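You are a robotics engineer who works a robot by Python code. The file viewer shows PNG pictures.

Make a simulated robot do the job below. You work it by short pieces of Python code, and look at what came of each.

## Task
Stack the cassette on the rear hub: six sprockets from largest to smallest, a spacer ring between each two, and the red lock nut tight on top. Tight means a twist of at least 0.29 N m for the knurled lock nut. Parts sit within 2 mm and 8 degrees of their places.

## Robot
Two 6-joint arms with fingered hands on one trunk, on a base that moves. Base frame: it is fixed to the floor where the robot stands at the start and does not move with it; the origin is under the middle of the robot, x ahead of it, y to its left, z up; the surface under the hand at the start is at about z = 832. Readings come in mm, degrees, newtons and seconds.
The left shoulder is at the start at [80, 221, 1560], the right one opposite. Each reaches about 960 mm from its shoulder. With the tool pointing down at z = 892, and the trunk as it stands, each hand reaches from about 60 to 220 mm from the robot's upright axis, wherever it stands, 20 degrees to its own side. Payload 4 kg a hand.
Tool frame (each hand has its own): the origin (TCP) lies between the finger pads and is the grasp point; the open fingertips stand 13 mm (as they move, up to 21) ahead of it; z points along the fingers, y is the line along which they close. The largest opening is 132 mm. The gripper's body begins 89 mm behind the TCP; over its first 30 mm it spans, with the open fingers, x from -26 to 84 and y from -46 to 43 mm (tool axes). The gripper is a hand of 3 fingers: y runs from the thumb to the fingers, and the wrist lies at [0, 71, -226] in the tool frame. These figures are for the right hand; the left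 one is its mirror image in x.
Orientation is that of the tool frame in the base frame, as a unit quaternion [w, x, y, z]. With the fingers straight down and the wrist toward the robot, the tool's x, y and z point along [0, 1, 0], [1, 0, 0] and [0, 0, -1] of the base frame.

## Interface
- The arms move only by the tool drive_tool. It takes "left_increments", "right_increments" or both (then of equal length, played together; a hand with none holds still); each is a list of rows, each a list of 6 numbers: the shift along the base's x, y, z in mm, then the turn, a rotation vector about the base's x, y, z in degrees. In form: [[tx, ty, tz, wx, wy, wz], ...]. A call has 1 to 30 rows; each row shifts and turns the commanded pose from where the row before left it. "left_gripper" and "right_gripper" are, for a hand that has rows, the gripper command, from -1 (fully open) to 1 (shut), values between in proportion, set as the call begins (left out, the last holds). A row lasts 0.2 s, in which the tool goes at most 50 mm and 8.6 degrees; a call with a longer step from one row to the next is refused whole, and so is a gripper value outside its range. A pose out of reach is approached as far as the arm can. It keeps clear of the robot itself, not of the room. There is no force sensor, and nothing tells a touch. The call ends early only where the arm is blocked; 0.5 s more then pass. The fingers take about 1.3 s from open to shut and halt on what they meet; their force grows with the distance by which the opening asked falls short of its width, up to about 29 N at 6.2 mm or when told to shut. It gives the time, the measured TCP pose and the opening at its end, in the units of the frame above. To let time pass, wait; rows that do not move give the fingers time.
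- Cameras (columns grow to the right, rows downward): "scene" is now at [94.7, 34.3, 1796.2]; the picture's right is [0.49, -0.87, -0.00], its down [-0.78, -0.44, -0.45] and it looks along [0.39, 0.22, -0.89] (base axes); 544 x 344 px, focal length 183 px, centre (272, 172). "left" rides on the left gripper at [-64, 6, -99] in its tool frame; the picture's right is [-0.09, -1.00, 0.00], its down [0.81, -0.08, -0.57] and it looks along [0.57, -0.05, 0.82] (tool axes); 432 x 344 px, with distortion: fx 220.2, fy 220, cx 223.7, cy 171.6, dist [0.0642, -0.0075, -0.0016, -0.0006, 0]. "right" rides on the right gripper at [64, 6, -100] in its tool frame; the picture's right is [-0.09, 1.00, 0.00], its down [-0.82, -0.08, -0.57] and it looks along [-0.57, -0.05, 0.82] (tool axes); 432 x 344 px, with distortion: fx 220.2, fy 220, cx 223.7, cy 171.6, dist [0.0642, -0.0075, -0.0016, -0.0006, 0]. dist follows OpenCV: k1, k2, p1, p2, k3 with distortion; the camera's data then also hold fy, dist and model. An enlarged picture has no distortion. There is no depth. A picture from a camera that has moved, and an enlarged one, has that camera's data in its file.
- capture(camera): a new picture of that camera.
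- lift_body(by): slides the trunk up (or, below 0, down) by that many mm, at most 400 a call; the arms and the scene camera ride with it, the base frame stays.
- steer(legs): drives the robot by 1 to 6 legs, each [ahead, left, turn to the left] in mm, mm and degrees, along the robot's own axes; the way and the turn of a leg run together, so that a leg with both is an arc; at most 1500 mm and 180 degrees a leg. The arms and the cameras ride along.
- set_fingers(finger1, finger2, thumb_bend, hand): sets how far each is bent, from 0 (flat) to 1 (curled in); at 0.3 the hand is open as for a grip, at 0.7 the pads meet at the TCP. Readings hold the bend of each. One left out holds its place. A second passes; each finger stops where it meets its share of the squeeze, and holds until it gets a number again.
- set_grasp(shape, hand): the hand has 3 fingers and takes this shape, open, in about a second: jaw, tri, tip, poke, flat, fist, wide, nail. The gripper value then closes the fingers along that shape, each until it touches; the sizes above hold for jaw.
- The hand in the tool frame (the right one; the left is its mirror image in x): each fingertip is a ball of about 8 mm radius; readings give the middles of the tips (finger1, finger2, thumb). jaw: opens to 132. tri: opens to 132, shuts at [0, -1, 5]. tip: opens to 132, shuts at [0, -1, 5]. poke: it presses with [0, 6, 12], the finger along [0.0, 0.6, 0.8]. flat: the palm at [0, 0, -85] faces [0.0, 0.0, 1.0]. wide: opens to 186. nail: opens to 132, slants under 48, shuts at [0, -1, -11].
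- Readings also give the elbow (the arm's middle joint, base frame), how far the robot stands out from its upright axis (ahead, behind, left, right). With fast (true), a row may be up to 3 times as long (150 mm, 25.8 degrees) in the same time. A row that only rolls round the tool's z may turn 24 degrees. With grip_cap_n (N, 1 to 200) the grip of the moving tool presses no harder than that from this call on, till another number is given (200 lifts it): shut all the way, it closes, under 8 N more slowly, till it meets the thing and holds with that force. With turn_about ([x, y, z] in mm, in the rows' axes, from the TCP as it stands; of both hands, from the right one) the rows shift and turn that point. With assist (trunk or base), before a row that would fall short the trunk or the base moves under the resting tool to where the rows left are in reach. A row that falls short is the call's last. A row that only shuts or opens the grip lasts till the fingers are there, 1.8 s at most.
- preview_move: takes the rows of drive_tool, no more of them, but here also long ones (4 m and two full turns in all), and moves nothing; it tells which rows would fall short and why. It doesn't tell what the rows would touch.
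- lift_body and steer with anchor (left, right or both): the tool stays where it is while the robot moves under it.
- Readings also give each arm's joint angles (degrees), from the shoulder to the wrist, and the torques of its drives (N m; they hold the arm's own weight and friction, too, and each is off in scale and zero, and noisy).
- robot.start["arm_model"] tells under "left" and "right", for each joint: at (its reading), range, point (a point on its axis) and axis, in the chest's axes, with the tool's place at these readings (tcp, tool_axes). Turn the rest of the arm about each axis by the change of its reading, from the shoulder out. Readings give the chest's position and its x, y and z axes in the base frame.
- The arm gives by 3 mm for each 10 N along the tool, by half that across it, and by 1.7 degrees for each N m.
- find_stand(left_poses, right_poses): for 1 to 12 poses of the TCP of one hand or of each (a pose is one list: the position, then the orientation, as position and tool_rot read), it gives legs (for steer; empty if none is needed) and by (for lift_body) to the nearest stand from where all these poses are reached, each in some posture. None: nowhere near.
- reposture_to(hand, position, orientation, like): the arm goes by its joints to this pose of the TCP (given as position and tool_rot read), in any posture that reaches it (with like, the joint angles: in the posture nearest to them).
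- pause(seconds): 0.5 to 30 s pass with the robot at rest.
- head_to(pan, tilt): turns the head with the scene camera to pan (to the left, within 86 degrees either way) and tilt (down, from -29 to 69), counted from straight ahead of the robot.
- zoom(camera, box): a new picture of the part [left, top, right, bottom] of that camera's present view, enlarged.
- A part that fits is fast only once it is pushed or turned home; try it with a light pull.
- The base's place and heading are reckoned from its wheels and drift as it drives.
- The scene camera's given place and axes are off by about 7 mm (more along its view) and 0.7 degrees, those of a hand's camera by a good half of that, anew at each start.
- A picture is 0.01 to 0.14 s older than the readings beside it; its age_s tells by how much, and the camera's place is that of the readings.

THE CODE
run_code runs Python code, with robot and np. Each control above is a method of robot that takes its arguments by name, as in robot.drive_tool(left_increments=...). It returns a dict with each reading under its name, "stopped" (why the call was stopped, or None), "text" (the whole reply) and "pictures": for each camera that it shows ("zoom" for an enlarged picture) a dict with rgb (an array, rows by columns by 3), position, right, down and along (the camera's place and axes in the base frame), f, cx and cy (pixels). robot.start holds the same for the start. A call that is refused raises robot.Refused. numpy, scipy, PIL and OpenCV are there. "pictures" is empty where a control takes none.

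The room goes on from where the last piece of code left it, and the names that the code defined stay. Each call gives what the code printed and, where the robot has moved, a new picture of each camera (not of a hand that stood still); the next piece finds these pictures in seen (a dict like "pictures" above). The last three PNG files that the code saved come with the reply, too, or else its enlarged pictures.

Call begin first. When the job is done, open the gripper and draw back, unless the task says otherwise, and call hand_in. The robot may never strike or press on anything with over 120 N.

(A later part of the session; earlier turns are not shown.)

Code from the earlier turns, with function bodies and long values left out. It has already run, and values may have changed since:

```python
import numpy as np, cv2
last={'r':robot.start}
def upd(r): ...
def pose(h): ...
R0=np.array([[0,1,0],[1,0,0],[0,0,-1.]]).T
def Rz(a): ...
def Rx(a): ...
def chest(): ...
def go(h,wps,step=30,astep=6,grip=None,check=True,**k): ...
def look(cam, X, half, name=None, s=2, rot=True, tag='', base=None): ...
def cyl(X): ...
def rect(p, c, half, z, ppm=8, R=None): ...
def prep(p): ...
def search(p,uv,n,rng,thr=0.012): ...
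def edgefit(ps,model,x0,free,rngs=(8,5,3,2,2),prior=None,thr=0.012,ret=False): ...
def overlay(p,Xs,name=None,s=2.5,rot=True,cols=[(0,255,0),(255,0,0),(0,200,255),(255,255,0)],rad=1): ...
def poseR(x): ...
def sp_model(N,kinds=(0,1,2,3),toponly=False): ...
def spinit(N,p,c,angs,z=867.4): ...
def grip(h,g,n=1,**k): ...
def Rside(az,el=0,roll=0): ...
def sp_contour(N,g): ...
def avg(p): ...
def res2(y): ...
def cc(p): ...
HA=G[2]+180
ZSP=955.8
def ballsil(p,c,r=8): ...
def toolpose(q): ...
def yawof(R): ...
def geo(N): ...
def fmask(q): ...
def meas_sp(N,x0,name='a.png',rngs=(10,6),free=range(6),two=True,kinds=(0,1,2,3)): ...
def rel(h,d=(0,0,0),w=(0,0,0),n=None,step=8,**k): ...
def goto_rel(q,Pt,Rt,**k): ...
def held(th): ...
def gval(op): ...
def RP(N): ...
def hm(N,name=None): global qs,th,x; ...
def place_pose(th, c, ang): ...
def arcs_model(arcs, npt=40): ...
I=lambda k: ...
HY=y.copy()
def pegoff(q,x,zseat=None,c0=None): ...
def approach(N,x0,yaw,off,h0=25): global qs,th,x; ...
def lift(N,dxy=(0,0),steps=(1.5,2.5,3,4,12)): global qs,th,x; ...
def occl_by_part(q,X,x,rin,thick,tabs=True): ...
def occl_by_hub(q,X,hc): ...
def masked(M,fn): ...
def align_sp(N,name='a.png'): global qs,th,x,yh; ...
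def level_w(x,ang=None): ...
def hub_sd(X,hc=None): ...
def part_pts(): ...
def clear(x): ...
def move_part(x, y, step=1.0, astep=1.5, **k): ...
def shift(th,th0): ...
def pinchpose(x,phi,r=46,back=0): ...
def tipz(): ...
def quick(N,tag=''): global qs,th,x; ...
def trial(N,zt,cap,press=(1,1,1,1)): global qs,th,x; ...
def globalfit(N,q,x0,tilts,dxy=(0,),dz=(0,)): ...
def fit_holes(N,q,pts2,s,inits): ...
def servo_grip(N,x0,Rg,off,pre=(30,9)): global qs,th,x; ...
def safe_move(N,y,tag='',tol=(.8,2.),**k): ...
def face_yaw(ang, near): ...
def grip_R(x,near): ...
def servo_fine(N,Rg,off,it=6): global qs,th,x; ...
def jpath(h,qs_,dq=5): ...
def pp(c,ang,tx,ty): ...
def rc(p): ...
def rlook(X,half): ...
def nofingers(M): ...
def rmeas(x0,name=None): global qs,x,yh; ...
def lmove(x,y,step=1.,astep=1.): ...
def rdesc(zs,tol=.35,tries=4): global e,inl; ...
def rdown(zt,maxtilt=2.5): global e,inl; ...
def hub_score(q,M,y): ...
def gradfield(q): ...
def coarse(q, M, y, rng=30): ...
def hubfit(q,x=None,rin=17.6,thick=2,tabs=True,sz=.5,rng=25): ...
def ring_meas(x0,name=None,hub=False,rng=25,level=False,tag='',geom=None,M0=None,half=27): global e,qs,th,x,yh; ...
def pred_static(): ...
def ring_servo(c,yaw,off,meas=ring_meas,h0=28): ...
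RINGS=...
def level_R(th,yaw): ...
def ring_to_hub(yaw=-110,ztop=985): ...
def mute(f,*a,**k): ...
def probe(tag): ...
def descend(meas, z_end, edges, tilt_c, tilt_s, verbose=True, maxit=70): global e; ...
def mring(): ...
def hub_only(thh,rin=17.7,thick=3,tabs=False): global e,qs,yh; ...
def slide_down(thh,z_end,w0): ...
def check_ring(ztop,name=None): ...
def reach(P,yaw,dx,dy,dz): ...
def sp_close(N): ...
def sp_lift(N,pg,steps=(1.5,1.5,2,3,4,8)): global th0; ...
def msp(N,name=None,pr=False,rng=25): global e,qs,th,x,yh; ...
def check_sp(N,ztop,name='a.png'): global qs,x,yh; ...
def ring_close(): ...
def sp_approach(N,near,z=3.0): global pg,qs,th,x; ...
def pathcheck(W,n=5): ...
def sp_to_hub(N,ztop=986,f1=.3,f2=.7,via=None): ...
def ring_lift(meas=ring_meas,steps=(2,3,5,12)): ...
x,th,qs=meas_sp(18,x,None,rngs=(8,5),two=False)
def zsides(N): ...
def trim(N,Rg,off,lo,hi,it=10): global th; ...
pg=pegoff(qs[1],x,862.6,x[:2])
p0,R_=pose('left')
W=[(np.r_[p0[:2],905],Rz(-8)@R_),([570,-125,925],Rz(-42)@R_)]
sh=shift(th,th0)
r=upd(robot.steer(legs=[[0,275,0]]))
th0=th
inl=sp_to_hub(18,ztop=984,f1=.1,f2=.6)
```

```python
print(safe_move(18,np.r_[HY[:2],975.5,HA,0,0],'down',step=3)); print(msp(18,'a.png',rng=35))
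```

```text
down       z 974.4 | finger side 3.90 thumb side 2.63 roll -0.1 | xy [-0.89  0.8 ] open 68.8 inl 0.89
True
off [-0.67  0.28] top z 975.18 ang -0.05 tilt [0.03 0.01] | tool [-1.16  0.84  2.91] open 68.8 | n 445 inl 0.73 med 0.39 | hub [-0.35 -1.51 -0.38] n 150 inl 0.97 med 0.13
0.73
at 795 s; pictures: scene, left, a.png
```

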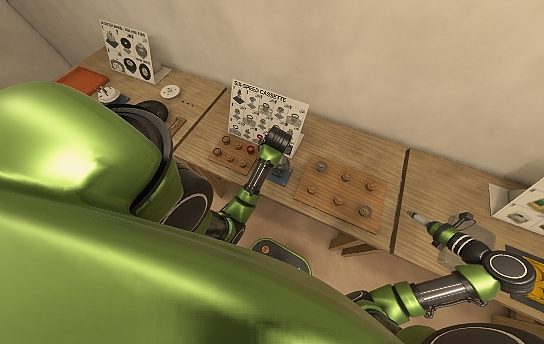

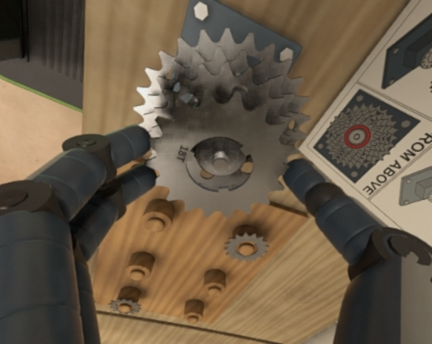

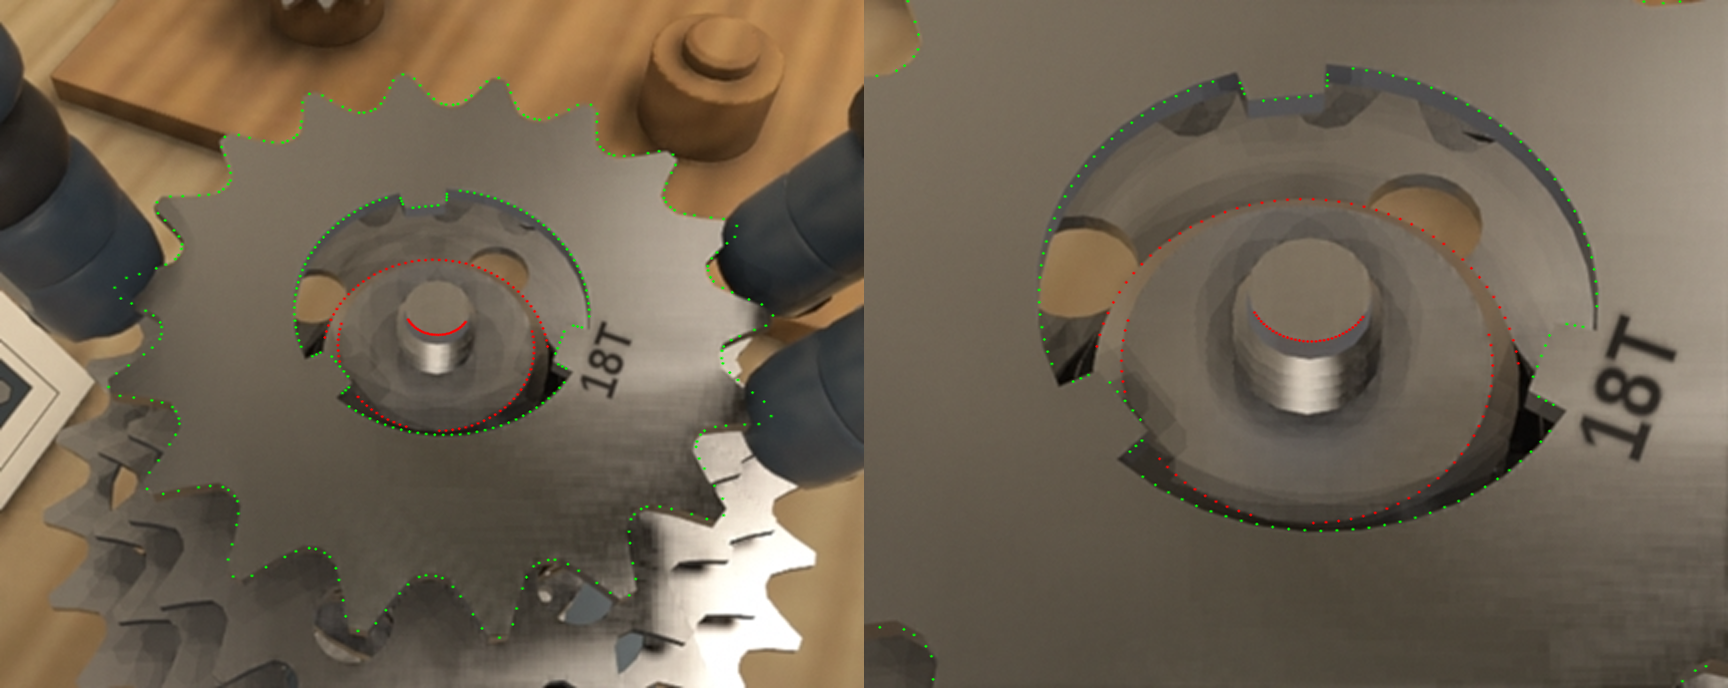

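```python
HY[:2]=yh[:2]; HC=HY[:2].copy()
res=descend(lambda:msp(18)+.07,951.8,[(965.1,.4),(957.8,.5)],1.0,2.8,maxit=50); print(res)
msp(18,'a.png')
```

```text
0 off -0.68  0.28 z 975.21 | hand shift 0.00 tilt 0.0 | inl 0.80 open 68.8
 1 off -0.48  0.48 z 972.33 | hand shift 0.11 tilt 0.1 | inl 0.79 open 68.8
 2 off -0.20  2.13 z 969.59 | hand shift 0.27 tilt 0.3 | inl 0.81 open 68.8
 3 off -0.14  0.94 z 968.03 | hand shift 0.15 tilt 0.3 | inl 0.83 open 68.8
 4 off  0.04 -0.01 z 967.23 | hand shift 0.20 tilt 0.3 | inl 0.83 open 68.8
 5 off  0.06 -0.12 z 967.21 | hand shift 0.05 tilt 0.2 | inl 0.86 open 68.8
 6 off  0.42  0.31 z 966.50 | hand shift 0.12 tilt 0.2 | inl 0.84 open 68.8
 7 off  0.61 -0.19 z 966.73 | hand shift 0.07 tilt 0.1 | inl 0.83 open 68.8
 8 off  0.64 -0.34 z 966.80 | hand shift 0.06 tilt 0.2 | inl 0.82 open 68.8
 9 off  0.66 -0.28 z 966.94 | hand shift 0.16 tilt 0.3 | inl 0.80 open 68.8
10 off  0.70 -0.37 z 966.79 | hand shift 0.03 tilt 0.2 | inl 0.83 open 68.8
11 off -0.56 -0.75 z 966.41 | hand shift 0.08 tilt 0.0 | inl 0.81 open 68.8
12 off -0.34 -0.49 z 965.58 | hand shift 0.24 tilt 0.2 | inl 0.84 open 68.8
13 off -0.19 -0.38 z 965.60 | hand shift 0.20 tilt 0.2 | inl 0.86 open 68.8
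14 off  0.19  0.21 z 966.00 | hand shift 0.06 tilt 0.1 | inl 0.84 open 68.8
15 off  0.59  0.56 z 966.07 | hand shift 0.15 tilt 0.2 | inl 0.85 open 68.8
16 off  0.27  0.60 z 965.43 | hand shift 0.14 tilt 0.2 | inl 0.84 open 68.8
17 off  0.04  0.75 z 965.15 | hand shift 0.06 tilt 0.2 | inl 0.86 open 68.8
18 off -1.05  0.38 z 965.63 | hand shift 0.12 tilt 0.3 | inl 0.84 open 68.8
19 off -1.10 -0.45 z 965.79 | hand shift 0.23 tilt 0.2 | inl 0.86 open 68.8
20 off -1.05 -0.48 z 965.98 | hand shift 0.14 tilt 0.2 | inl 0.86 open 68.8
21 off  0.11 -0.14 z 966.43 | hand shift 0.09 tilt 0.1 | inl 0.84 open 68.8
22 off  0.28 -0.25 z 966.50 | hand shift 0.03 tilt 0.1 | inl 0.86 open 68.8
23 off -0.09 -0.13 z 965.83 | hand shift 0.04 tilt 0.1 | inl 0.83 open 68.8
24 off  0.11  0.04 z 965.10 | hand shift 0.10 tilt 0.2 | inl 0.83 open 68.8
25 off  0.48  0.28 z 964.82 | hand shift 0.14 tilt 0.3 | inl 0.86 open 68.8
26 off  0.01  0.41 z 964.42 | hand shift 0.05 tilt 0.3 | inl 0.86 open 68.8
27 off  0.19  0.15 z 961.36 | hand shift 0.07 tilt 0.3 | inl 0.90 open 68.8
28 off  0.23  0.24 z 960.11 | hand shift 0.10 tilt 0.3 | inl 0.91 open 68.8
29 off  0.15  0.24 z 959.70 | hand shift 0.21 tilt 0.3 | inl 0.89 open 68.8
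30 off -0.06 -0.33 z 958.72 | hand shift 0.15 tilt 0.3 | inl 0.94 open 68.8
31 off  0.10 -0.51 z 958.61 | hand shift 0.14 tilt 0.3 | inl 0.95 open 68.8
32 off -0.33 -0.38 z 958.04 | hand shift 0.14 tilt 0.3 | inl 0.91 open 68.8
33 off -0.04  0.13 z 957.47 | hand shift 0.12 tilt 0.3 | inl 0.87 open 68.8
34 off  0.20  0.34 z 957.34 | hand shift 0.12 tilt 0.3 | inl 0.87 open 68.8
35 off -0.09  0.29 z 956.77 | hand shift 0.11 tilt 0.2 | inl 0.90 open 68.8
36 off -0.43  0.04 z 954.64 | hand shift 0.15 tilt 0.4 | inl 0.91 open 68.8
37 off -0.31 -0.01 z 951.77 | hand shift 0.29 tilt 0.4 | inl 0.94 open 68.7
done
off [-0.31 -0.  ] top z 951.77 ang -0.18 tilt [ 0.16 -0.27] | tool [-1.15  0.8   3.22] open 68.7 | n 281 inl 0.86 med 0.21 | hub [-0.28  0.77 -0.18] n 180 inl 0.94 med 0.18
at 814 s; pictures: scene, left, a.png
```

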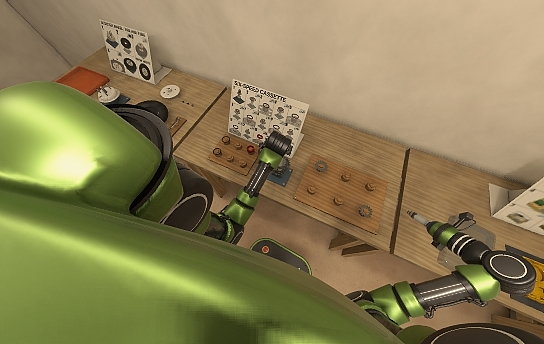

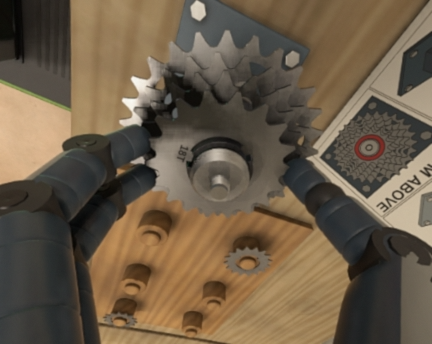

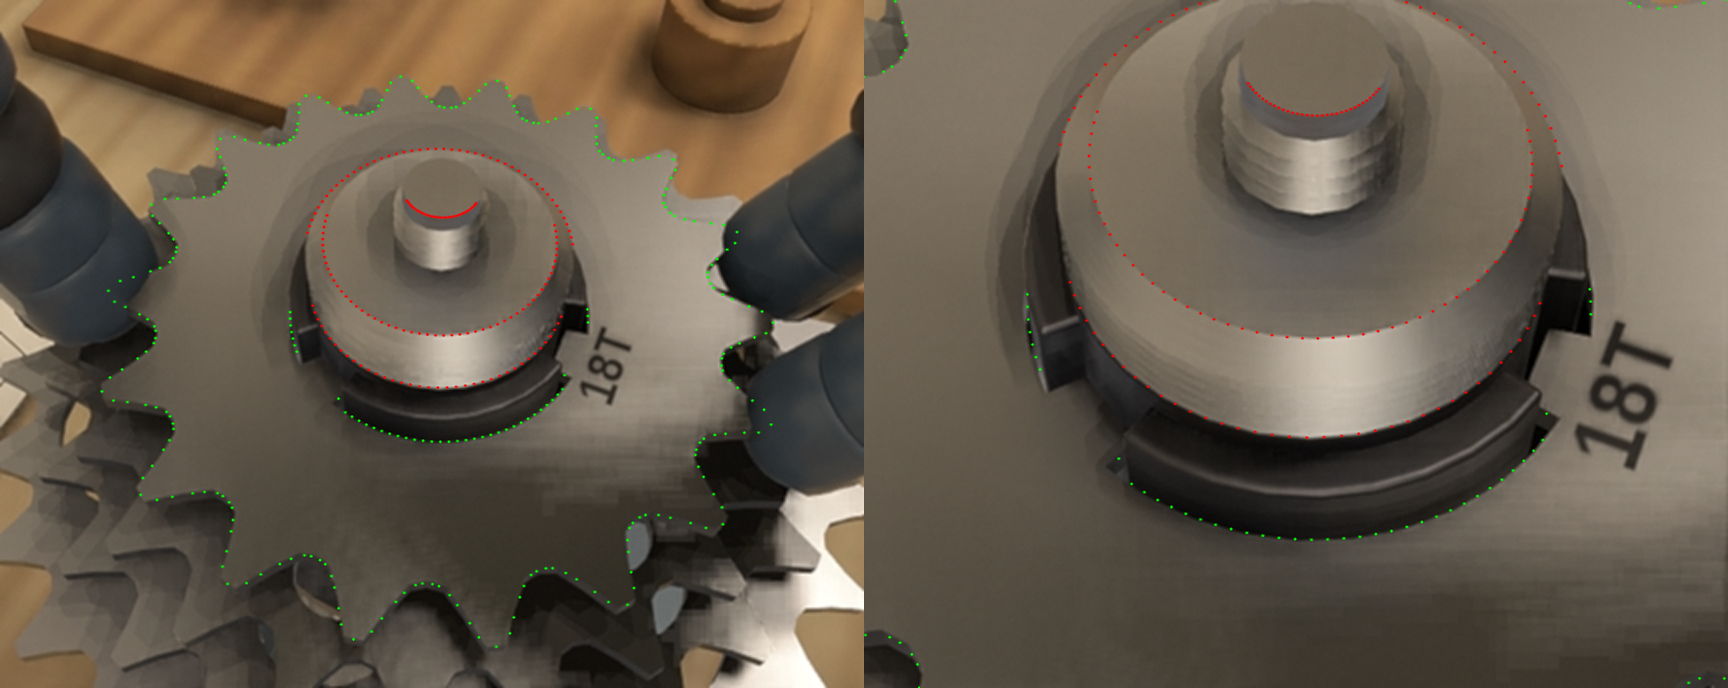

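```python
grip('left',gval(2*RP(18)+14),2); upd(robot.pause(seconds=.6))
rel('left',[0,0,22],step=5)
check_sp(18,945.1)
```

```text
-0.3202482596352143 open 86.5 [[-12.2, 51.3, 4.0], [12.2, 50.9, 5.5], [0.1, -51.9, 3.1]] [0.44, 0.44, 0.44]
sp 18 off [ 0.19 -0.12] top 945.27 (abs 944.85) ang -1.3 tilt [-0.08 -0.16] n 478 inl 0.90 med 0.21 | hub [-0.42  0.82 -0.42] n 184 inl 0.96 med 0.15
at 817 s; pictures: scene, left, a.png
```

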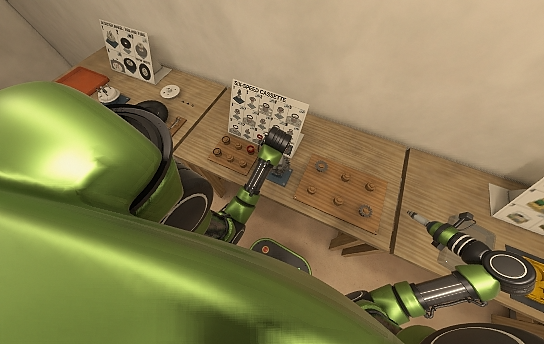

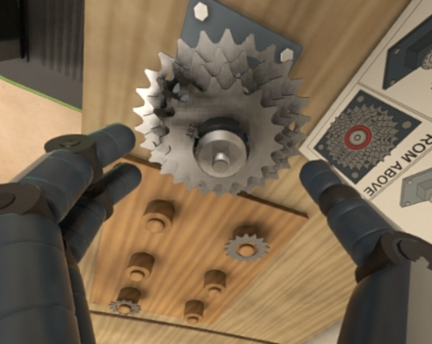

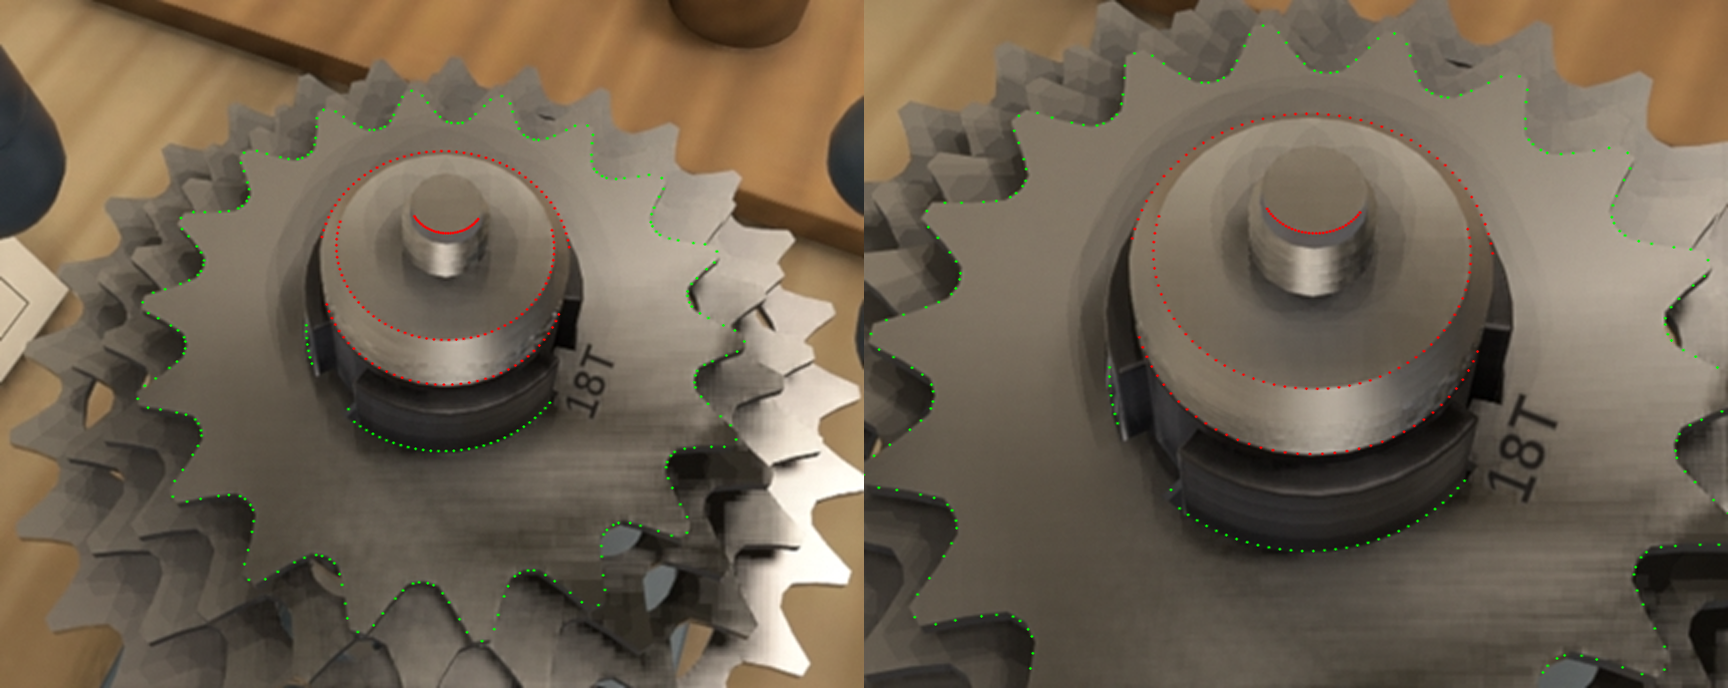

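```python
ZTOP=945.2
rel('left',[0,0,30],step=10)
grip('left',gval(62),1,grip_cap_n=6)
W=[([470,520,1000],Rz(-120)@R0),([440,720,950],Rz(-85)@R0)]
assert pathcheck(W)<1
r=go('left',W,step=18,astep=5); assert r is not None
print(ring_servo(RINGS[3]+[0,-1.5,0],-80,[.3,1.3,3.1]))
ring_meas(x,'a.png',level=True)
```

```text
0.06060606060606055 open 61.1 [[-12.5, 39.3, 4.8], [12.5, 38.8, 4.5], [-0.2, -40.3, 4.2]] [0.51, 0.52, 0.52]
path worst 0.0 max joints [ 37.  11.   0. 123.  33.  92. 156.] end [  37.   11.    0.   98.  -33.  -87. -126.]
above   at [437.82 732.21 863.95] tilt [0. 0.] | tool [ 0.75  2.87 29.17] [-0.4  0.1] open 61.2 n 219 inl 0.86 med 0.20
 move [  0.9   -1.39 -18.07] [-0.15  0.34 -0.3 ]
near    at [437.75 731.72 863.25] tilt [0. 0.] | tool [-1.84  0.85 12.33] [0.2 0. ] open 61.2 n 220 inl 0.85 med 0.21
servo   at [437.97 732.76 864.5 ] tilt [0. 0.] | tool [1.4  1.97 2.47] [-0.2 -0.3] open 61.2 n 220 inl 0.85 med 0.25
servo   at [438.3  732.25 863.76] tilt [0. 0.] | tool [0.46 1.59 3.52] [0.1 0.1] open 61.2 n 220 inl 0.85 med 0.24
servo   at [438.17 732.24 863.76] tilt [0. 0.] | tool [0.12 1.48 3.6 ] [0.1 0.2] open 61.2 n 219 inl 0.88 med 0.23
servo   at [437.34 732.82 863.53] tilt [0. 0.] | tool [ 0.42 -0.05  3.25] [-0.4 -0.1] open 61.2 n 219 inl 0.85 med 0.22
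servo   at [439.07 732.31 863.82] tilt [0. 0.] | tool [0.74 0.69 2.53] [0.1 0.2] open 61.2 n 220 inl 0.86 med 0.24
servo   at [438.94 732.59 863.18] tilt [0. 0.] | tool [0.08 0.7  2.69] [ 0.1 -0.3] open 61.2 n 219 inl 0.90 med 0.22
servo   at [438.15 732.15 863.7 ] tilt [0. 0.] | tool [0.11 1.8  2.95] [-0.1  0.3] open 61.2 n 218 inl 0.92 med 0.22
True
        at [438.15 732.16 863.67] tilt [0. 0.] | tool [0.13 1.79 2.97] [-0.1  0.3] open 61.2 n 220 inl 0.92 med 0.23
at 832 s; pictures: scene, left, a.png
```

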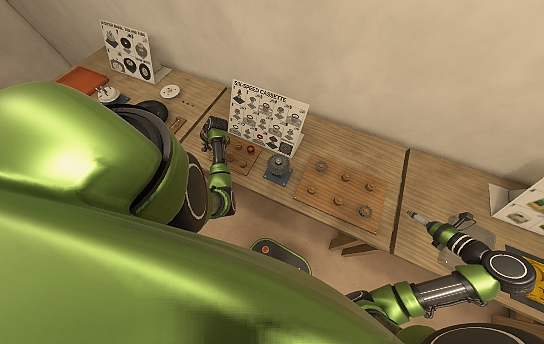

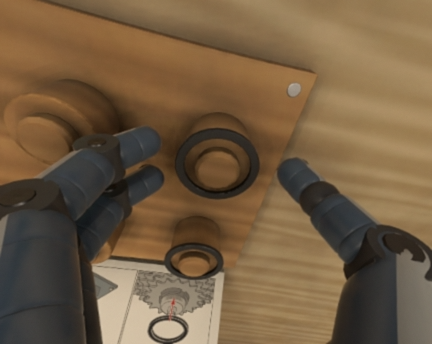

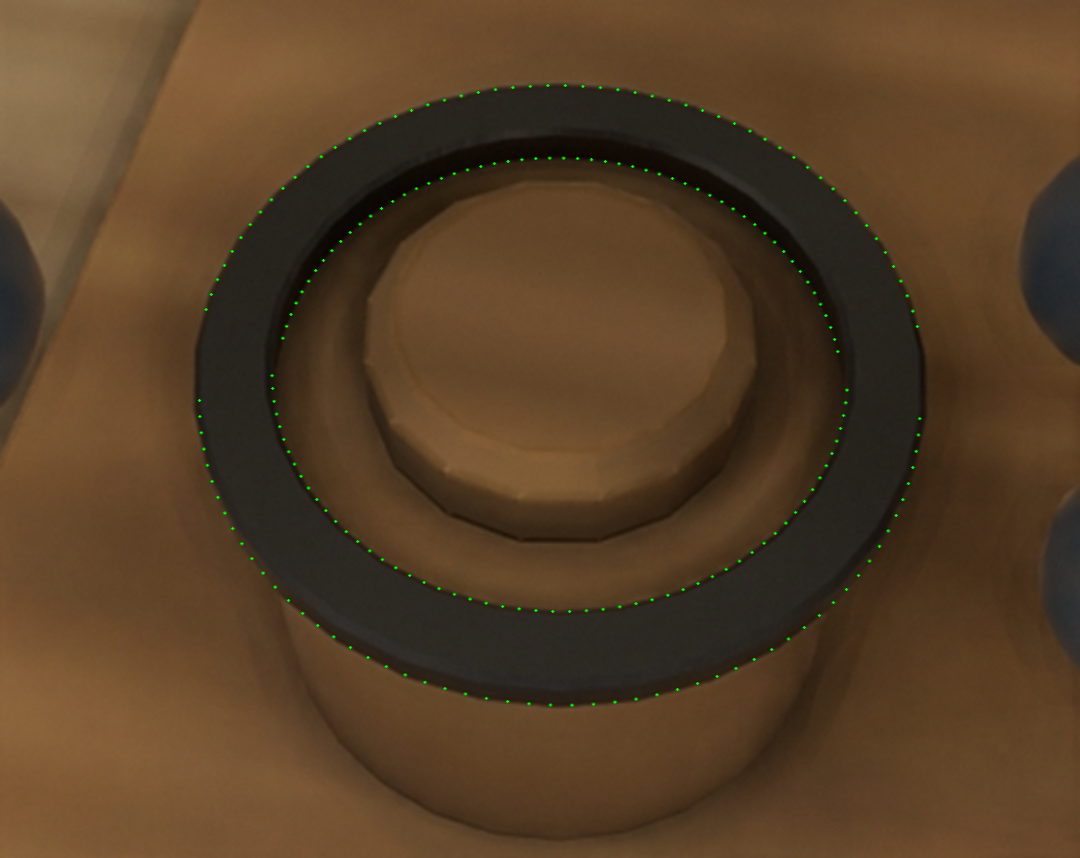

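```python
if ring_close()>.7 and ring_lift():
    ring_to_hub(-125,985)
    xx=held(th); rel('left',np.r_[HC-xx[:2],976-xx[2]],step=3)
    print(ring_meas(held(th),'a.png',hub=True,rng=14))
```

```text
0.24242424242424243 open 48.4 [[-12.3, 32.7, 4.6], [11.4, 33.0, 5.1], [-0.4, -34.0, 5.3]] [0.55, 0.55, 0.56]
0.43939393939393945 open 38.7 [[-11.8, 28.6, 5.0], [11.9, 27.7, 5.1], [-0.5, -26.6, 4.3]] [0.58, 0.58, 0.59]
closed  at [438.2  732.25 863.75] tilt [ 0.3 -0.1] | tool [0.25 1.63 3.  ] [ 0.1 -0. ] open 39.3 n 195 inl 0.92 med 0.19
lift    at [438.46 732.4  865.8 ] tilt [ 0.3 -0.2] | tool [0.23 1.64 2.95] [0.1 0.1] open 39.3 n 195 inl 0.89 med 0.22
lift    at [438.06 732.69 869.35] tilt [ 0.3 -0.2] | tool [0.17 1.63 2.89] [0.1 0. ] open 39.3 n 193 inl 0.91 med 0.17
lift    at [437.06 734.16 873.69] tilt [ 0.2 -0. ] | tool [0.16 1.64 2.81] [-0.1  0. ] open 39.3 n 193 inl 0.92 med 0.16
lift    at [437.8  732.72 886.31] tilt [0.3 0.1] | tool [0.14 1.66 2.74] [-0.2 -0. ] open 39.3 n 194 inl 0.92 med 0.16
        off [1.07 0.97] top z 976.83 | hub [-0.18  0.78 -0.53] n 131 inl 0.98 med 0.09 | tilt [-0.6 -2.2] | tool [0.19 2.17 2.67] [ 1.8 -1.4] open 39.9 n 191 inl 0.88 med 0.21
0.88
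at 848 s; pictures: scene, left, a.png
```

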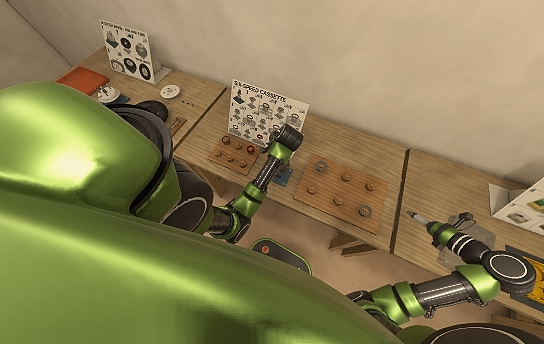

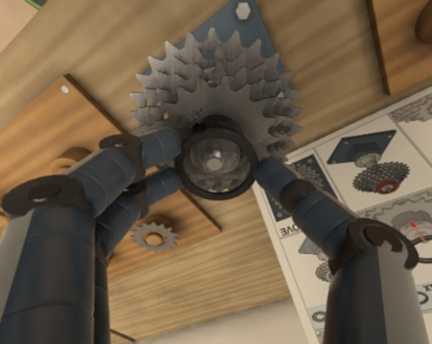

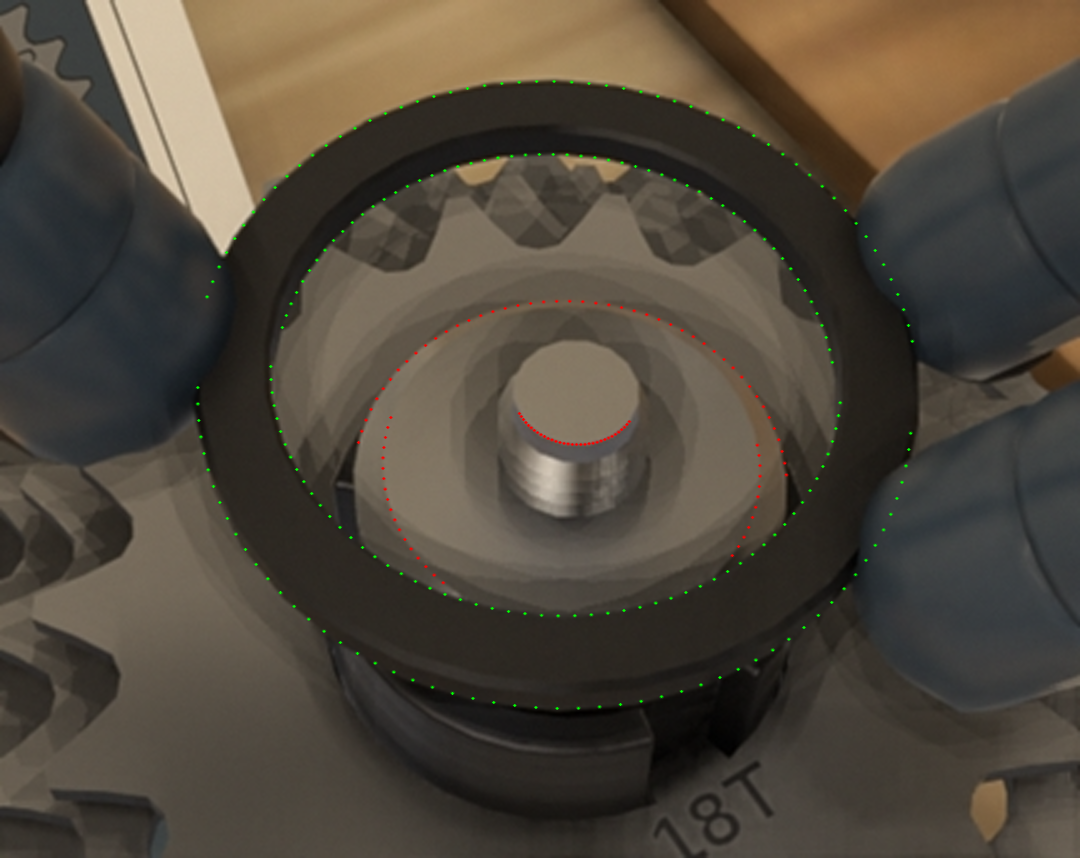

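```python
HY[:2]=yh[:2]; HC=HY[:2].copy()
y=x.copy(); y[4:6]=0; y[:2]=yh[:2]; move_part(x,y,step=.7,astep=.7)
print(ring_meas(held(th),None,hub=True,rng=14))
res=descend(mring,957.3,[(ZSP+3,.42)],2.5,7,maxit=40); print(res)
ring_meas(held(th),'a.png',hub=True,rng=10)
```

```text
off [-0.5   0.66] top z 975.53 | hub [-0.03  0.14  0.65] n 160 inl 0.99 med 0.09 | tilt [ 0.5 -0. ] | tool [0.18 2.17 2.64] [ 1.8 -1.5] open 39.9 n 188 inl 0.85 med 0.21
0.85
 0 off -0.49  0.65 z 975.50 | hand shift 0.00 tilt 0.0 | inl 0.86 open 39.9
 1 off  0.20  0.36 z 973.13 | hand shift 0.35 tilt 2.8 | inl 0.88 open 40.8
 2 off  0.22  0.38 z 973.21 | hand shift 0.37 tilt 2.9 | inl 0.88 open 40.8
 3 off -0.60 -0.66 z 973.21 | hand shift 0.35 tilt 2.8 | inl 0.87 open 40.8
 4 off -0.21 -0.59 z 972.88 | hand shift 0.32 tilt 2.7 | inl 0.86 open 40.8
 5 off  0.50  0.05 z 973.89 | hand shift 0.02 tilt 0.0 | inl 0.90 open 40.8
 6 off  0.95  0.77 z 970.99 | hand shift 0.11 tilt 0.3 | inl 0.83 open 40.8
 7 off -0.54  0.66 z 967.31 | hand shift 0.07 tilt 0.1 | inl 0.88 open 40.8
 8 off -1.04 -0.56 z 963.15 | hand shift 0.07 tilt 0.4 | inl 0.81 open 40.8
 9 off  0.30 -0.53 z 961.34 | hand shift 0.06 tilt 0.3 | inl 0.81 open 40.8
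10 off  0.34 -0.33 z 961.04 | hand shift 0.15 tilt 0.2 | inl 0.84 open 40.8
11 off -0.39  0.34 z 960.46 | hand shift 0.14 tilt 0.4 | inl 0.83 open 40.8
12 off -0.54  0.57 z 960.46 | hand shift 0.19 tilt 0.2 | inl 0.85 open 40.8
13 off -0.48 -0.06 z 960.68 | hand shift 0.09 tilt 0.2 | inl 0.74 open 40.8
14 off -0.34 -0.24 z 960.84 | hand shift 0.15 tilt 0.2 | inl 0.83 open 40.8
15 off  0.18  0.22 z 960.27 | hand shift 0.10 tilt 0.2 | inl 0.81 open 40.8
16 off  0.56  0.45 z 959.87 | hand shift 0.08 tilt 0.2 | inl 0.84 open 40.8
17 off  0.88  0.88 z 959.73 | hand shift 0.38 tilt 0.2 | inl 0.82 open 40.8
18 off -0.15 -0.29 z 958.43 | hand shift 0.30 tilt 2.0 | inl 0.86 open 40.0
19 off -0.39 -0.45 z 958.41 | hand shift 0.32 tilt 2.1 | inl 0.79 open 40.0
20 off  0.78 -0.40 z 958.12 | hand shift 0.33 tilt 2.4 | inl 0.82 open 40.0
21 off  0.94 -0.64 z 958.28 | hand shift 0.30 tilt 2.2 | inl 0.85 open 40.0
22 off -0.71  0.62 z 957.95 | hand shift 0.25 tilt 2.7 | inl 0.83 open 40.0
23 off -0.31  0.77 z 957.83 | hand shift 0.97 tilt 2.3 | inl 0.84 open 38.6
24 off  0.61  0.26 z 957.41 | hand shift 1.10 tilt 2.1 | inl 0.83 open 38.6
done
        off [0.63 0.25] top z 957.36 | hub [0.12 0.51 0.5 ] n 198 inl 0.98 med 0.11 | tilt [-0.6  1.5] | tool [0.21 1.11 3.16] [1.1 0.3] open 38.6 n 151 inl 0.83 med 0.26
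at 865 s; pictures: scene, left, a.png
```

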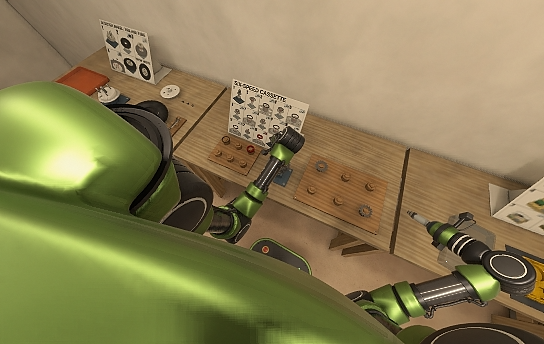

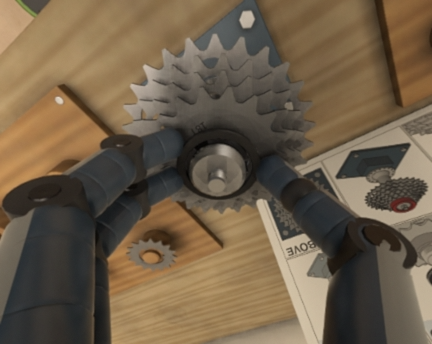

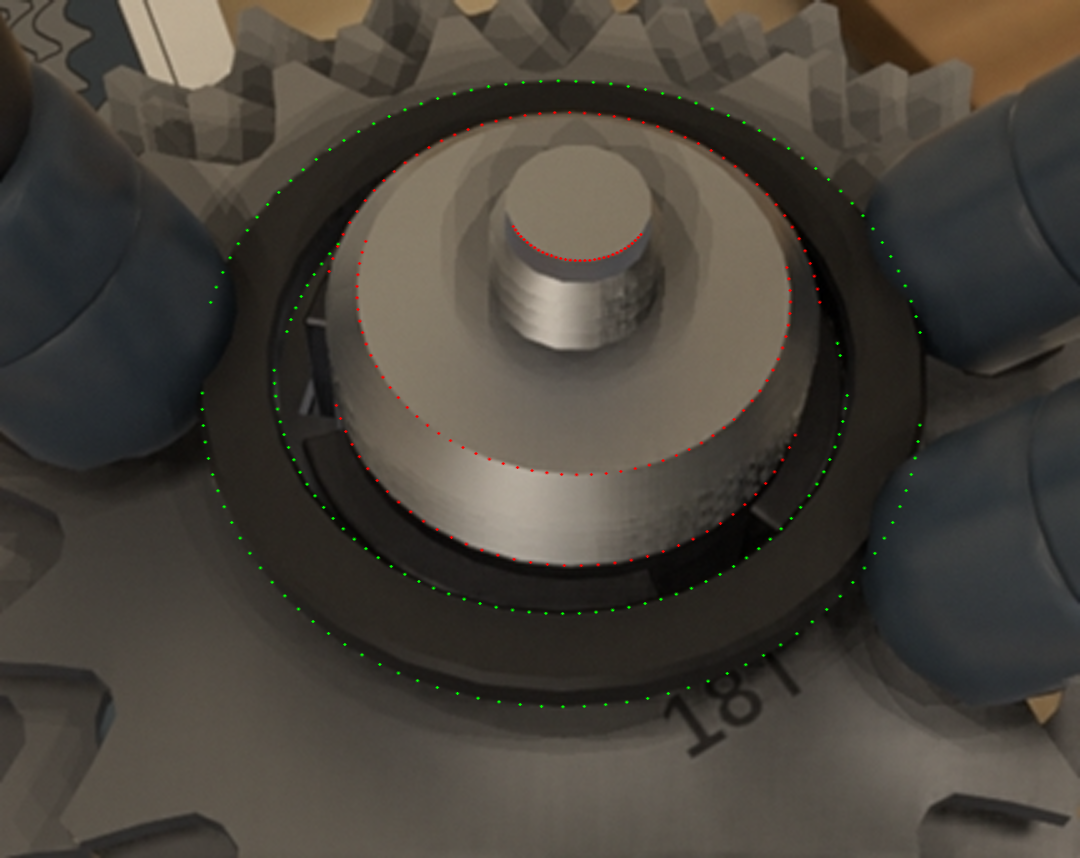

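```python
TH_R=th
ok=slide_down(TH_R,ZTOP+10.9,36.5); print(ok)
if ok:
    grip('left',gval(52),1); upd(robot.pause(seconds=.6))
    rel('left',[0,0,20],step=5)
    check_ring(ZTOP+3,'a.png')
```

```text
off  0.63  0.26 z 957.38 inl 0.97 open 38.6
   off  0.79  0.10 z 956.90 inl 0.97 open 38.6
   off  0.97 -0.27 z 956.78 inl 0.99 open 38.6
   off  0.77 -0.30 z 956.64 inl 0.97 open 38.6
True
0.21212121212121215 open 50.1 [[-11.8, 30.6, 4.9], [12.4, 31.1, 3.8], [0.0, -33.8, 4.7]] [0.57, 0.56, 0.54]
ring at assumed top 948.2: offset [-0.29  0.  ] n 76 inl 0.61 med 0.40 | hub [-0.15 -0.38  0.57] n 198 inl 0.98 med 0.11
at 870 s; pictures: scene, left, a.png
```

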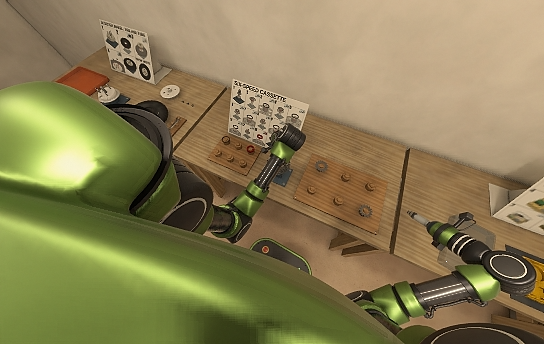

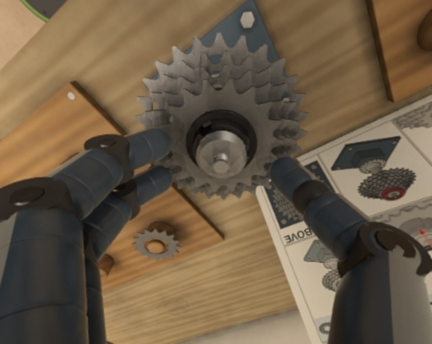

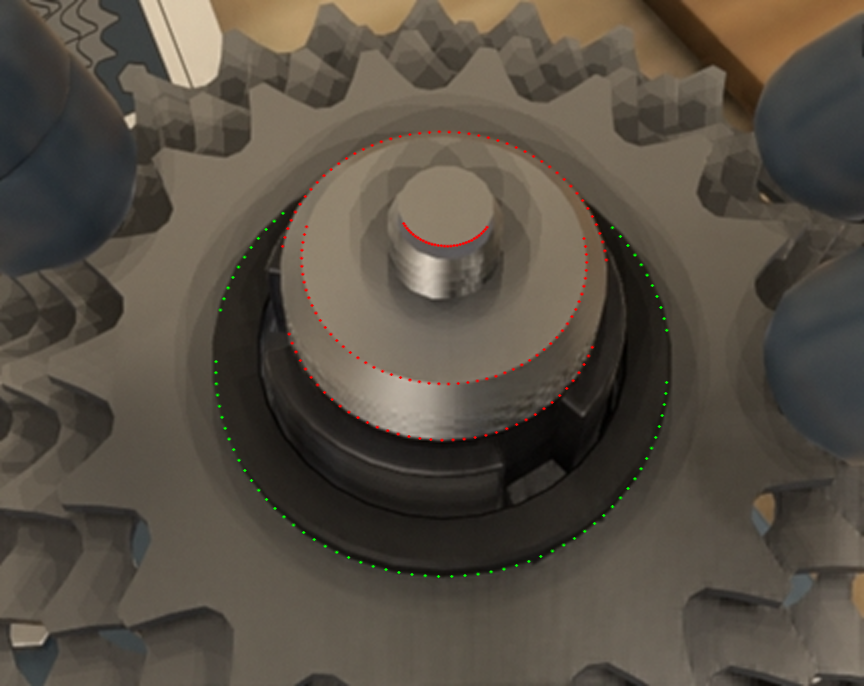

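```python
rel('left',[0,0,30],step=10)
cp0,cR0=chest(); q_now=np.array(last['r']['left_joint angles']); print(cp0,last['r']['robot x, y, heading'])
by0=last['r']['robot x, y, heading'][1]
for dx in (0,25):
 for by in (165,110,50,0):
  for dz in (0,30,60):
    s='dx %d y %d dz %d '%(dx,by,dz)
    for P,yw in [([626.5,200,865],-54.3),([626.5,200,890],-54.3),([626.5,200,925],-75),([494,386,1000],-161),([494,386,958],-161)]:
        err,q=reach(P,yw,dx,by-by0,dz); s+=' %d@%d: %.0f J4 %.0f J6 %.0f J7 %.0f|'%(P[2],yw,err,q[3],q[5],q[6])
    print(s)
```

```text
[   9.4  164.8 1456. ] [4.2, 165.3, -0.7]
dx 0 y 165 dz 0  865@-54: 5 J4 12 J6 -100 J7 -29| 890@-54: 0 J4 25 J6 -109 J7 -33| 925@-75: 0 J4 48 J6 -113 J7 -57| 1000@-161: 0 J4 122 J6 -84 J7 -161| 958@-161: 0 J4 118 J6 -77 J7 -159|
dx 0 y 165 dz 30  865@-54: 15 J4 12 J6 -96 J7 -28| 890@-54: 7 J4 12 J6 -99 J7 -29| 925@-75: 0 J4 41 J6 -108 J7 -54| 1000@-161: 0 J4 119 J6 -79 J7 -159| 958@-161: 0 J4 114 J6 -72 J7 -158|
dx 0 y 165 dz 60  865@-54: 26 J4 12 J6 -91 J7 -27| 890@-54: 17 J4 12 J6 -95 J7 -28| 925@-75: 0 J4 28 J6 -100 J7 -49| 1000@-161: 0 J4 115 J6 -74 J7 -158| 958@-161: 0 J4 109 J6 -67 J7 -156|
dx 0 y 110 dz 0  865@-54: 0 J4 30 J6 -107 J7 -37| 890@-54: 0 J4 40 J6 -114 J7 -40| 925@-75: 0 J4 57 J6 -113 J7 -64| 1000@-161: 0 J4 122 J6 -82 J7 -169| 958@-161: 0 J4 117 J6 -75 J7 -167|
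dx 0 y 110 dz 30  865@-54: 5 J4 12 J6 -96 J7 -32| 890@-54: 0 J4 27 J6 -106 J7 -36| 925@-75: 0 J4 50 J6 -109 J7 -60| 1000@-161: 0 J4 119 J6 -77 J7 -168| 958@-161: 0 J4 113 J6 -70 J7 -167|
dx 0 y 110 dz 60  865@-54: 16 J4 12 J6 -91 J7 -31| 890@-54: 6 J4 12 J6 -95 J7 -32| 925@-75: 0 J4 42 J6 -103 J7 -57| 1000@-161: 0 J4 115 J6 -72 J7 -167| 958@-161: 0 J4 109 J6 -65 J7 -166|
dx 0 y 50 dz 0  865@-54: 0 J4 41 J6 -109 J7 -44| 890@-54: 0 J4 48 J6 -114 J7 -47| 925@-75: 0 J4 63 J6 -112 J7 -70| 1000@-161: 15 J4 121 J6 -81 J7 -172| 958@-161: 13 J4 116 J6 -74 J7 -172|
dx 0 y 50 dz 30  865@-54: 0 J4 27 J6 -101 J7 -40| 890@-54: 0 J4 39 J6 -108 J7 -44| 925@-75: 0 J4 57 J6 -108 J7 -67| 1000@-161: 13 J4 117 J6 -76 J7 -172| 958@-161: 11 J4 112 J6 -69 J7 -172|
dx 0 y 50 dz 60  865@-54: 7 J4 12 J6 -91 J7 -35| 890@-54: 0 J4 23 J6 -99 J7 -39| 925@-75: 0 J4 50 J6 -103 J7 -63| 1000@-161: 12 J4 113 J6 -71 J7 -172| 958@-161: 10 J4 107 J6 -64 J7 -172|
dx 0 y 0 dz 0  865@-54: 0 J4 45 J6 -109 J7 -50| 890@-54: 0 J4 52 J6 -113 J7 -53| 925@-75: 0 J4 66 J6 -110 J7 -75| 1000@-161: 35 J4 118 J6 -80 J7 -172| 958@-161: 32 J4 113 J6 -72 J7 -172|
dx 0 y 0 dz 30  865@-54: 0 J4 34 J6 -102 J7 -46| 890@-54: 0 J4 43 J6 -108 J7 -49| 925@-75: 0 J4 60 J6 -106 J7 -72| 1000@-161: 33 J4 115 J6 -74 J7 -172| 958@-161: 31 J4 109 J6 -67 J7 -172|
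dx 0 y 0 dz 60  865@-54: 3 J4 12 J6 -90 J7 -39| 890@-54: 0 J4 32 J6 -101 J7 -45| 925@-75: 0 J4 54 J6 -101 J7 -68| 1000@-161: 31 J4 111 J6 -69 J7 -172| 958@-161: 29 J4 105 J6 -62 J7 -172|
dx 25 y 165 dz 0  865@-54: 0 J4 33 J6 -111 J7 -32| 890@-54: 6 J4 38 J6 -115 J7 -34| 925@-75: 8 J4 56 J6 -115 J7 -59| 1000@-161: 0 J4 126 J6 -84 J7 -161| 958@-161: 0 J4 121 J6 -77 J7 -159|
dx 25 y 165 dz 30  865@-54: 2 J4 12 J6 -98 J7 -28| 890@-54: 0 J4 31 J6 -109 J7 -32| 925@-75: 0 J4 51 J6 -112 J7 -55| 1000@-161: 0 J4 123 J6 -79 J7 -159| 958@-161: 0 J4 117 J6 -72 J7 -157|
dx 25 y 165 dz 60  865@-54: 14 J4 12 J6 -93 J7 -26| 890@-54: 4 J4 12 J6 -97 J7 -27| 925@-75: 0 J4 43 J6 -107 J7 -52| 1000@-161: 0 J4 119 J6 -74 J7 -158| 958@-161: 0 J4 113 J6 -67 J7 -156|
dx 25 y 110 dz 0  865@-54: 0 J4 45 J6 -114 J7 -39| 890@-54: 13 J4 45 J6 -115 J7 -41| 925@-75: 6 J4 65 J6 -115 J7 -65| 1000@-161: 0 J4 126 J6 -82 J7 -169| 958@-161: 0 J4 121 J6 -75 J7 -168|
dx 25 y 110 dz 30  865@-54: 0 J4 34 J6 -107 J7 -36| 890@-54: 0 J4 43 J6 -113 J7 -39| 925@-75: 0 J4 59 J6 -112 J7 -62| 1000@-161: 0 J4 123 J6 -77 J7 -168| 958@-161: 0 J4 117 J6 -70 J7 -167|
dx 25 y 110 dz 60  865@-54: 3 J4 12 J6 -94 J7 -31| 890@-54: 0 J4 31 J6 -105 J7 -35| 925@-75: 0 J4 53 J6 -107 J7 -58| 1000@-161: 0 J4 119 J6 -72 J7 -167| 958@-161: 0 J4 113 J6 -65 J7 -166|
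dx 25 y 50 dz 0  865@-54: 0 J4 52 J6 -114 J7 -46| 890@-54: 13 J4 55 J6 -115 J7 -49| 925@-75: 0 J4 70 J6 -115 J7 -72| 1000@-161: 18 J4 124 J6 -81 J7 -172| 958@-161: 15 J4 119 J6 -74 J7 -172|
dx 25 y 50 dz 30  865@-54: 0 J4 43 J6 -108 J7 -43| 890@-54: 0 J4 51 J6 -113 J7 -46| 925@-75: 0 J4 65 J6 -111 J7 -68| 1000@-161: 16 J4 121 J6 -76 J7 -172| 958@-161: 14 J4 115 J6 -68 J7 -172|
dx 25 y 50 dz 60  865@-54: 0 J4 30 J6 -100 J7 -39| 890@-54: 0 J4 41 J6 -107 J7 -42| 925@-75: 0 J4 59 J6 -106 J7 -65| 1000@-161: 14 J4 117 J6 -71 J7 -172| 958@-161: 12 J4 111 J6 -63 J7 -172|
dx 25 y 0 dz 0  865@-54: 0 J4 55 J6 -113 J7 -52| 890@-54: 7 J4 60 J6 -115 J7 -55| 925@-75: 0 J4 73 J6 -112 J7 -77| 1000@-161: 38 J4 122 J6 -80 J7 -172| 958@-161: 36 J4 117 J6 -72 J7 -172|
dx 25 y 0 dz 30  865@-54: 0 J4 47 J6 -107 J7 -48| 890@-54: 0 J4 54 J6 -112 J7 -51| 925@-75: 0 J4 68 J6 -108 J7 -73| 1000@-161: 37 J4 118 J6 -74 J7 -172| 958@-161: 34 J4 113 J6 -67 J7 -172|
dx 25 y 0 dz 60  865@-54: 0 J4 36 J6 -100 J7 -44| 890@-54: 0 J4 46 J6 -106 J7 -48| 925@-75: 0 J4 62 J6 -104 J7 -70| 1000@-161: 35 J4 115 J6 -69 J7 -172| 958@-161: 32 J4 109 J6 -62 J7 -172|
at 871 s; pictures: scene, left
```

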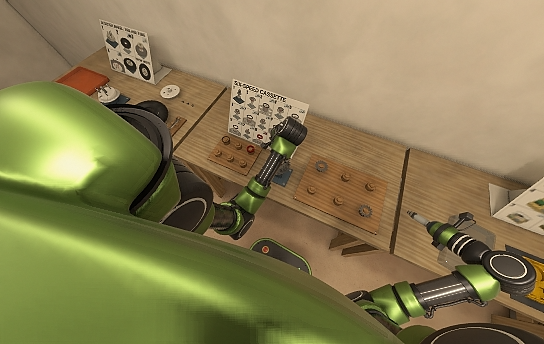

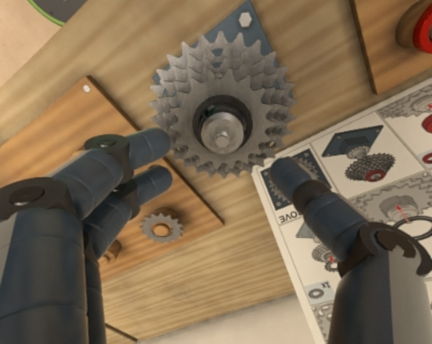

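```python
r=upd(robot.lift_body(by=33)); print(r['chest position'])
r=upd(robot.steer(legs=[[25,-45,0.7]])); print(r['robot x, y, heading'],r['stopped'],r['left_position'],r['chest position'])
grip('left',gval(82),1,grip_cap_n=10)
W=[([570,240,980],Rz(-105)@R0),([626.5,200,915],Rz(-72)@R0),([626.5,200,888],Rz(-58)@R0@Rx(-.5))]
assert pathcheck(W)<1
r=go('left',W,step=14,astep=5); assert r is not None
q=fmask(cc(look('left',[626.5,200,862.4],44)))
x0=coarse(q,sp_model(16),np.r_[626.5,200,862.4,-69.3,0,0,geo(16)],30)
xi,info=spinit(16,q,x0,np.arange(-95,-45,5),z=862.4); print(xi[:6].round(2),info)
x,th,qs=meas_sp(16,xi,'a.png',rngs=(8,5))
```

```text
[10.2, 163.6, 1485.7]
[34.9, 121.0, 0.1] None [515.0, 346.6, 1042.9] [35.1, 121.7, 1485.9]
-0.24242424242424243 open 82.1 [[-11.8, 49.2, 5.3], [12.1, 48.9, 5.6], [0.1, -50.3, 4.3]] [0.45, 0.45, 0.45]
path worst 0.0 max joints [ 21.  37.   0. 113.  42. 112. 125.] end [ -20.   37.    0.   42.  -25. -111.  -41.]
[624.31 197.11 862.4  -69.73   0.     0.  ] n 331 inl 0.96 med 0.15
sp 16 [624.31 197.11 862.4  -69.74   0.1   -0.15] n 491 inl 0.75 med 0.30 | in tool [-3.99  1.22 26.88] normal [ 0.006 -0.003  1.   ] yaw -58.0
at 880 s; pictures: scene, right, left, a.png
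```

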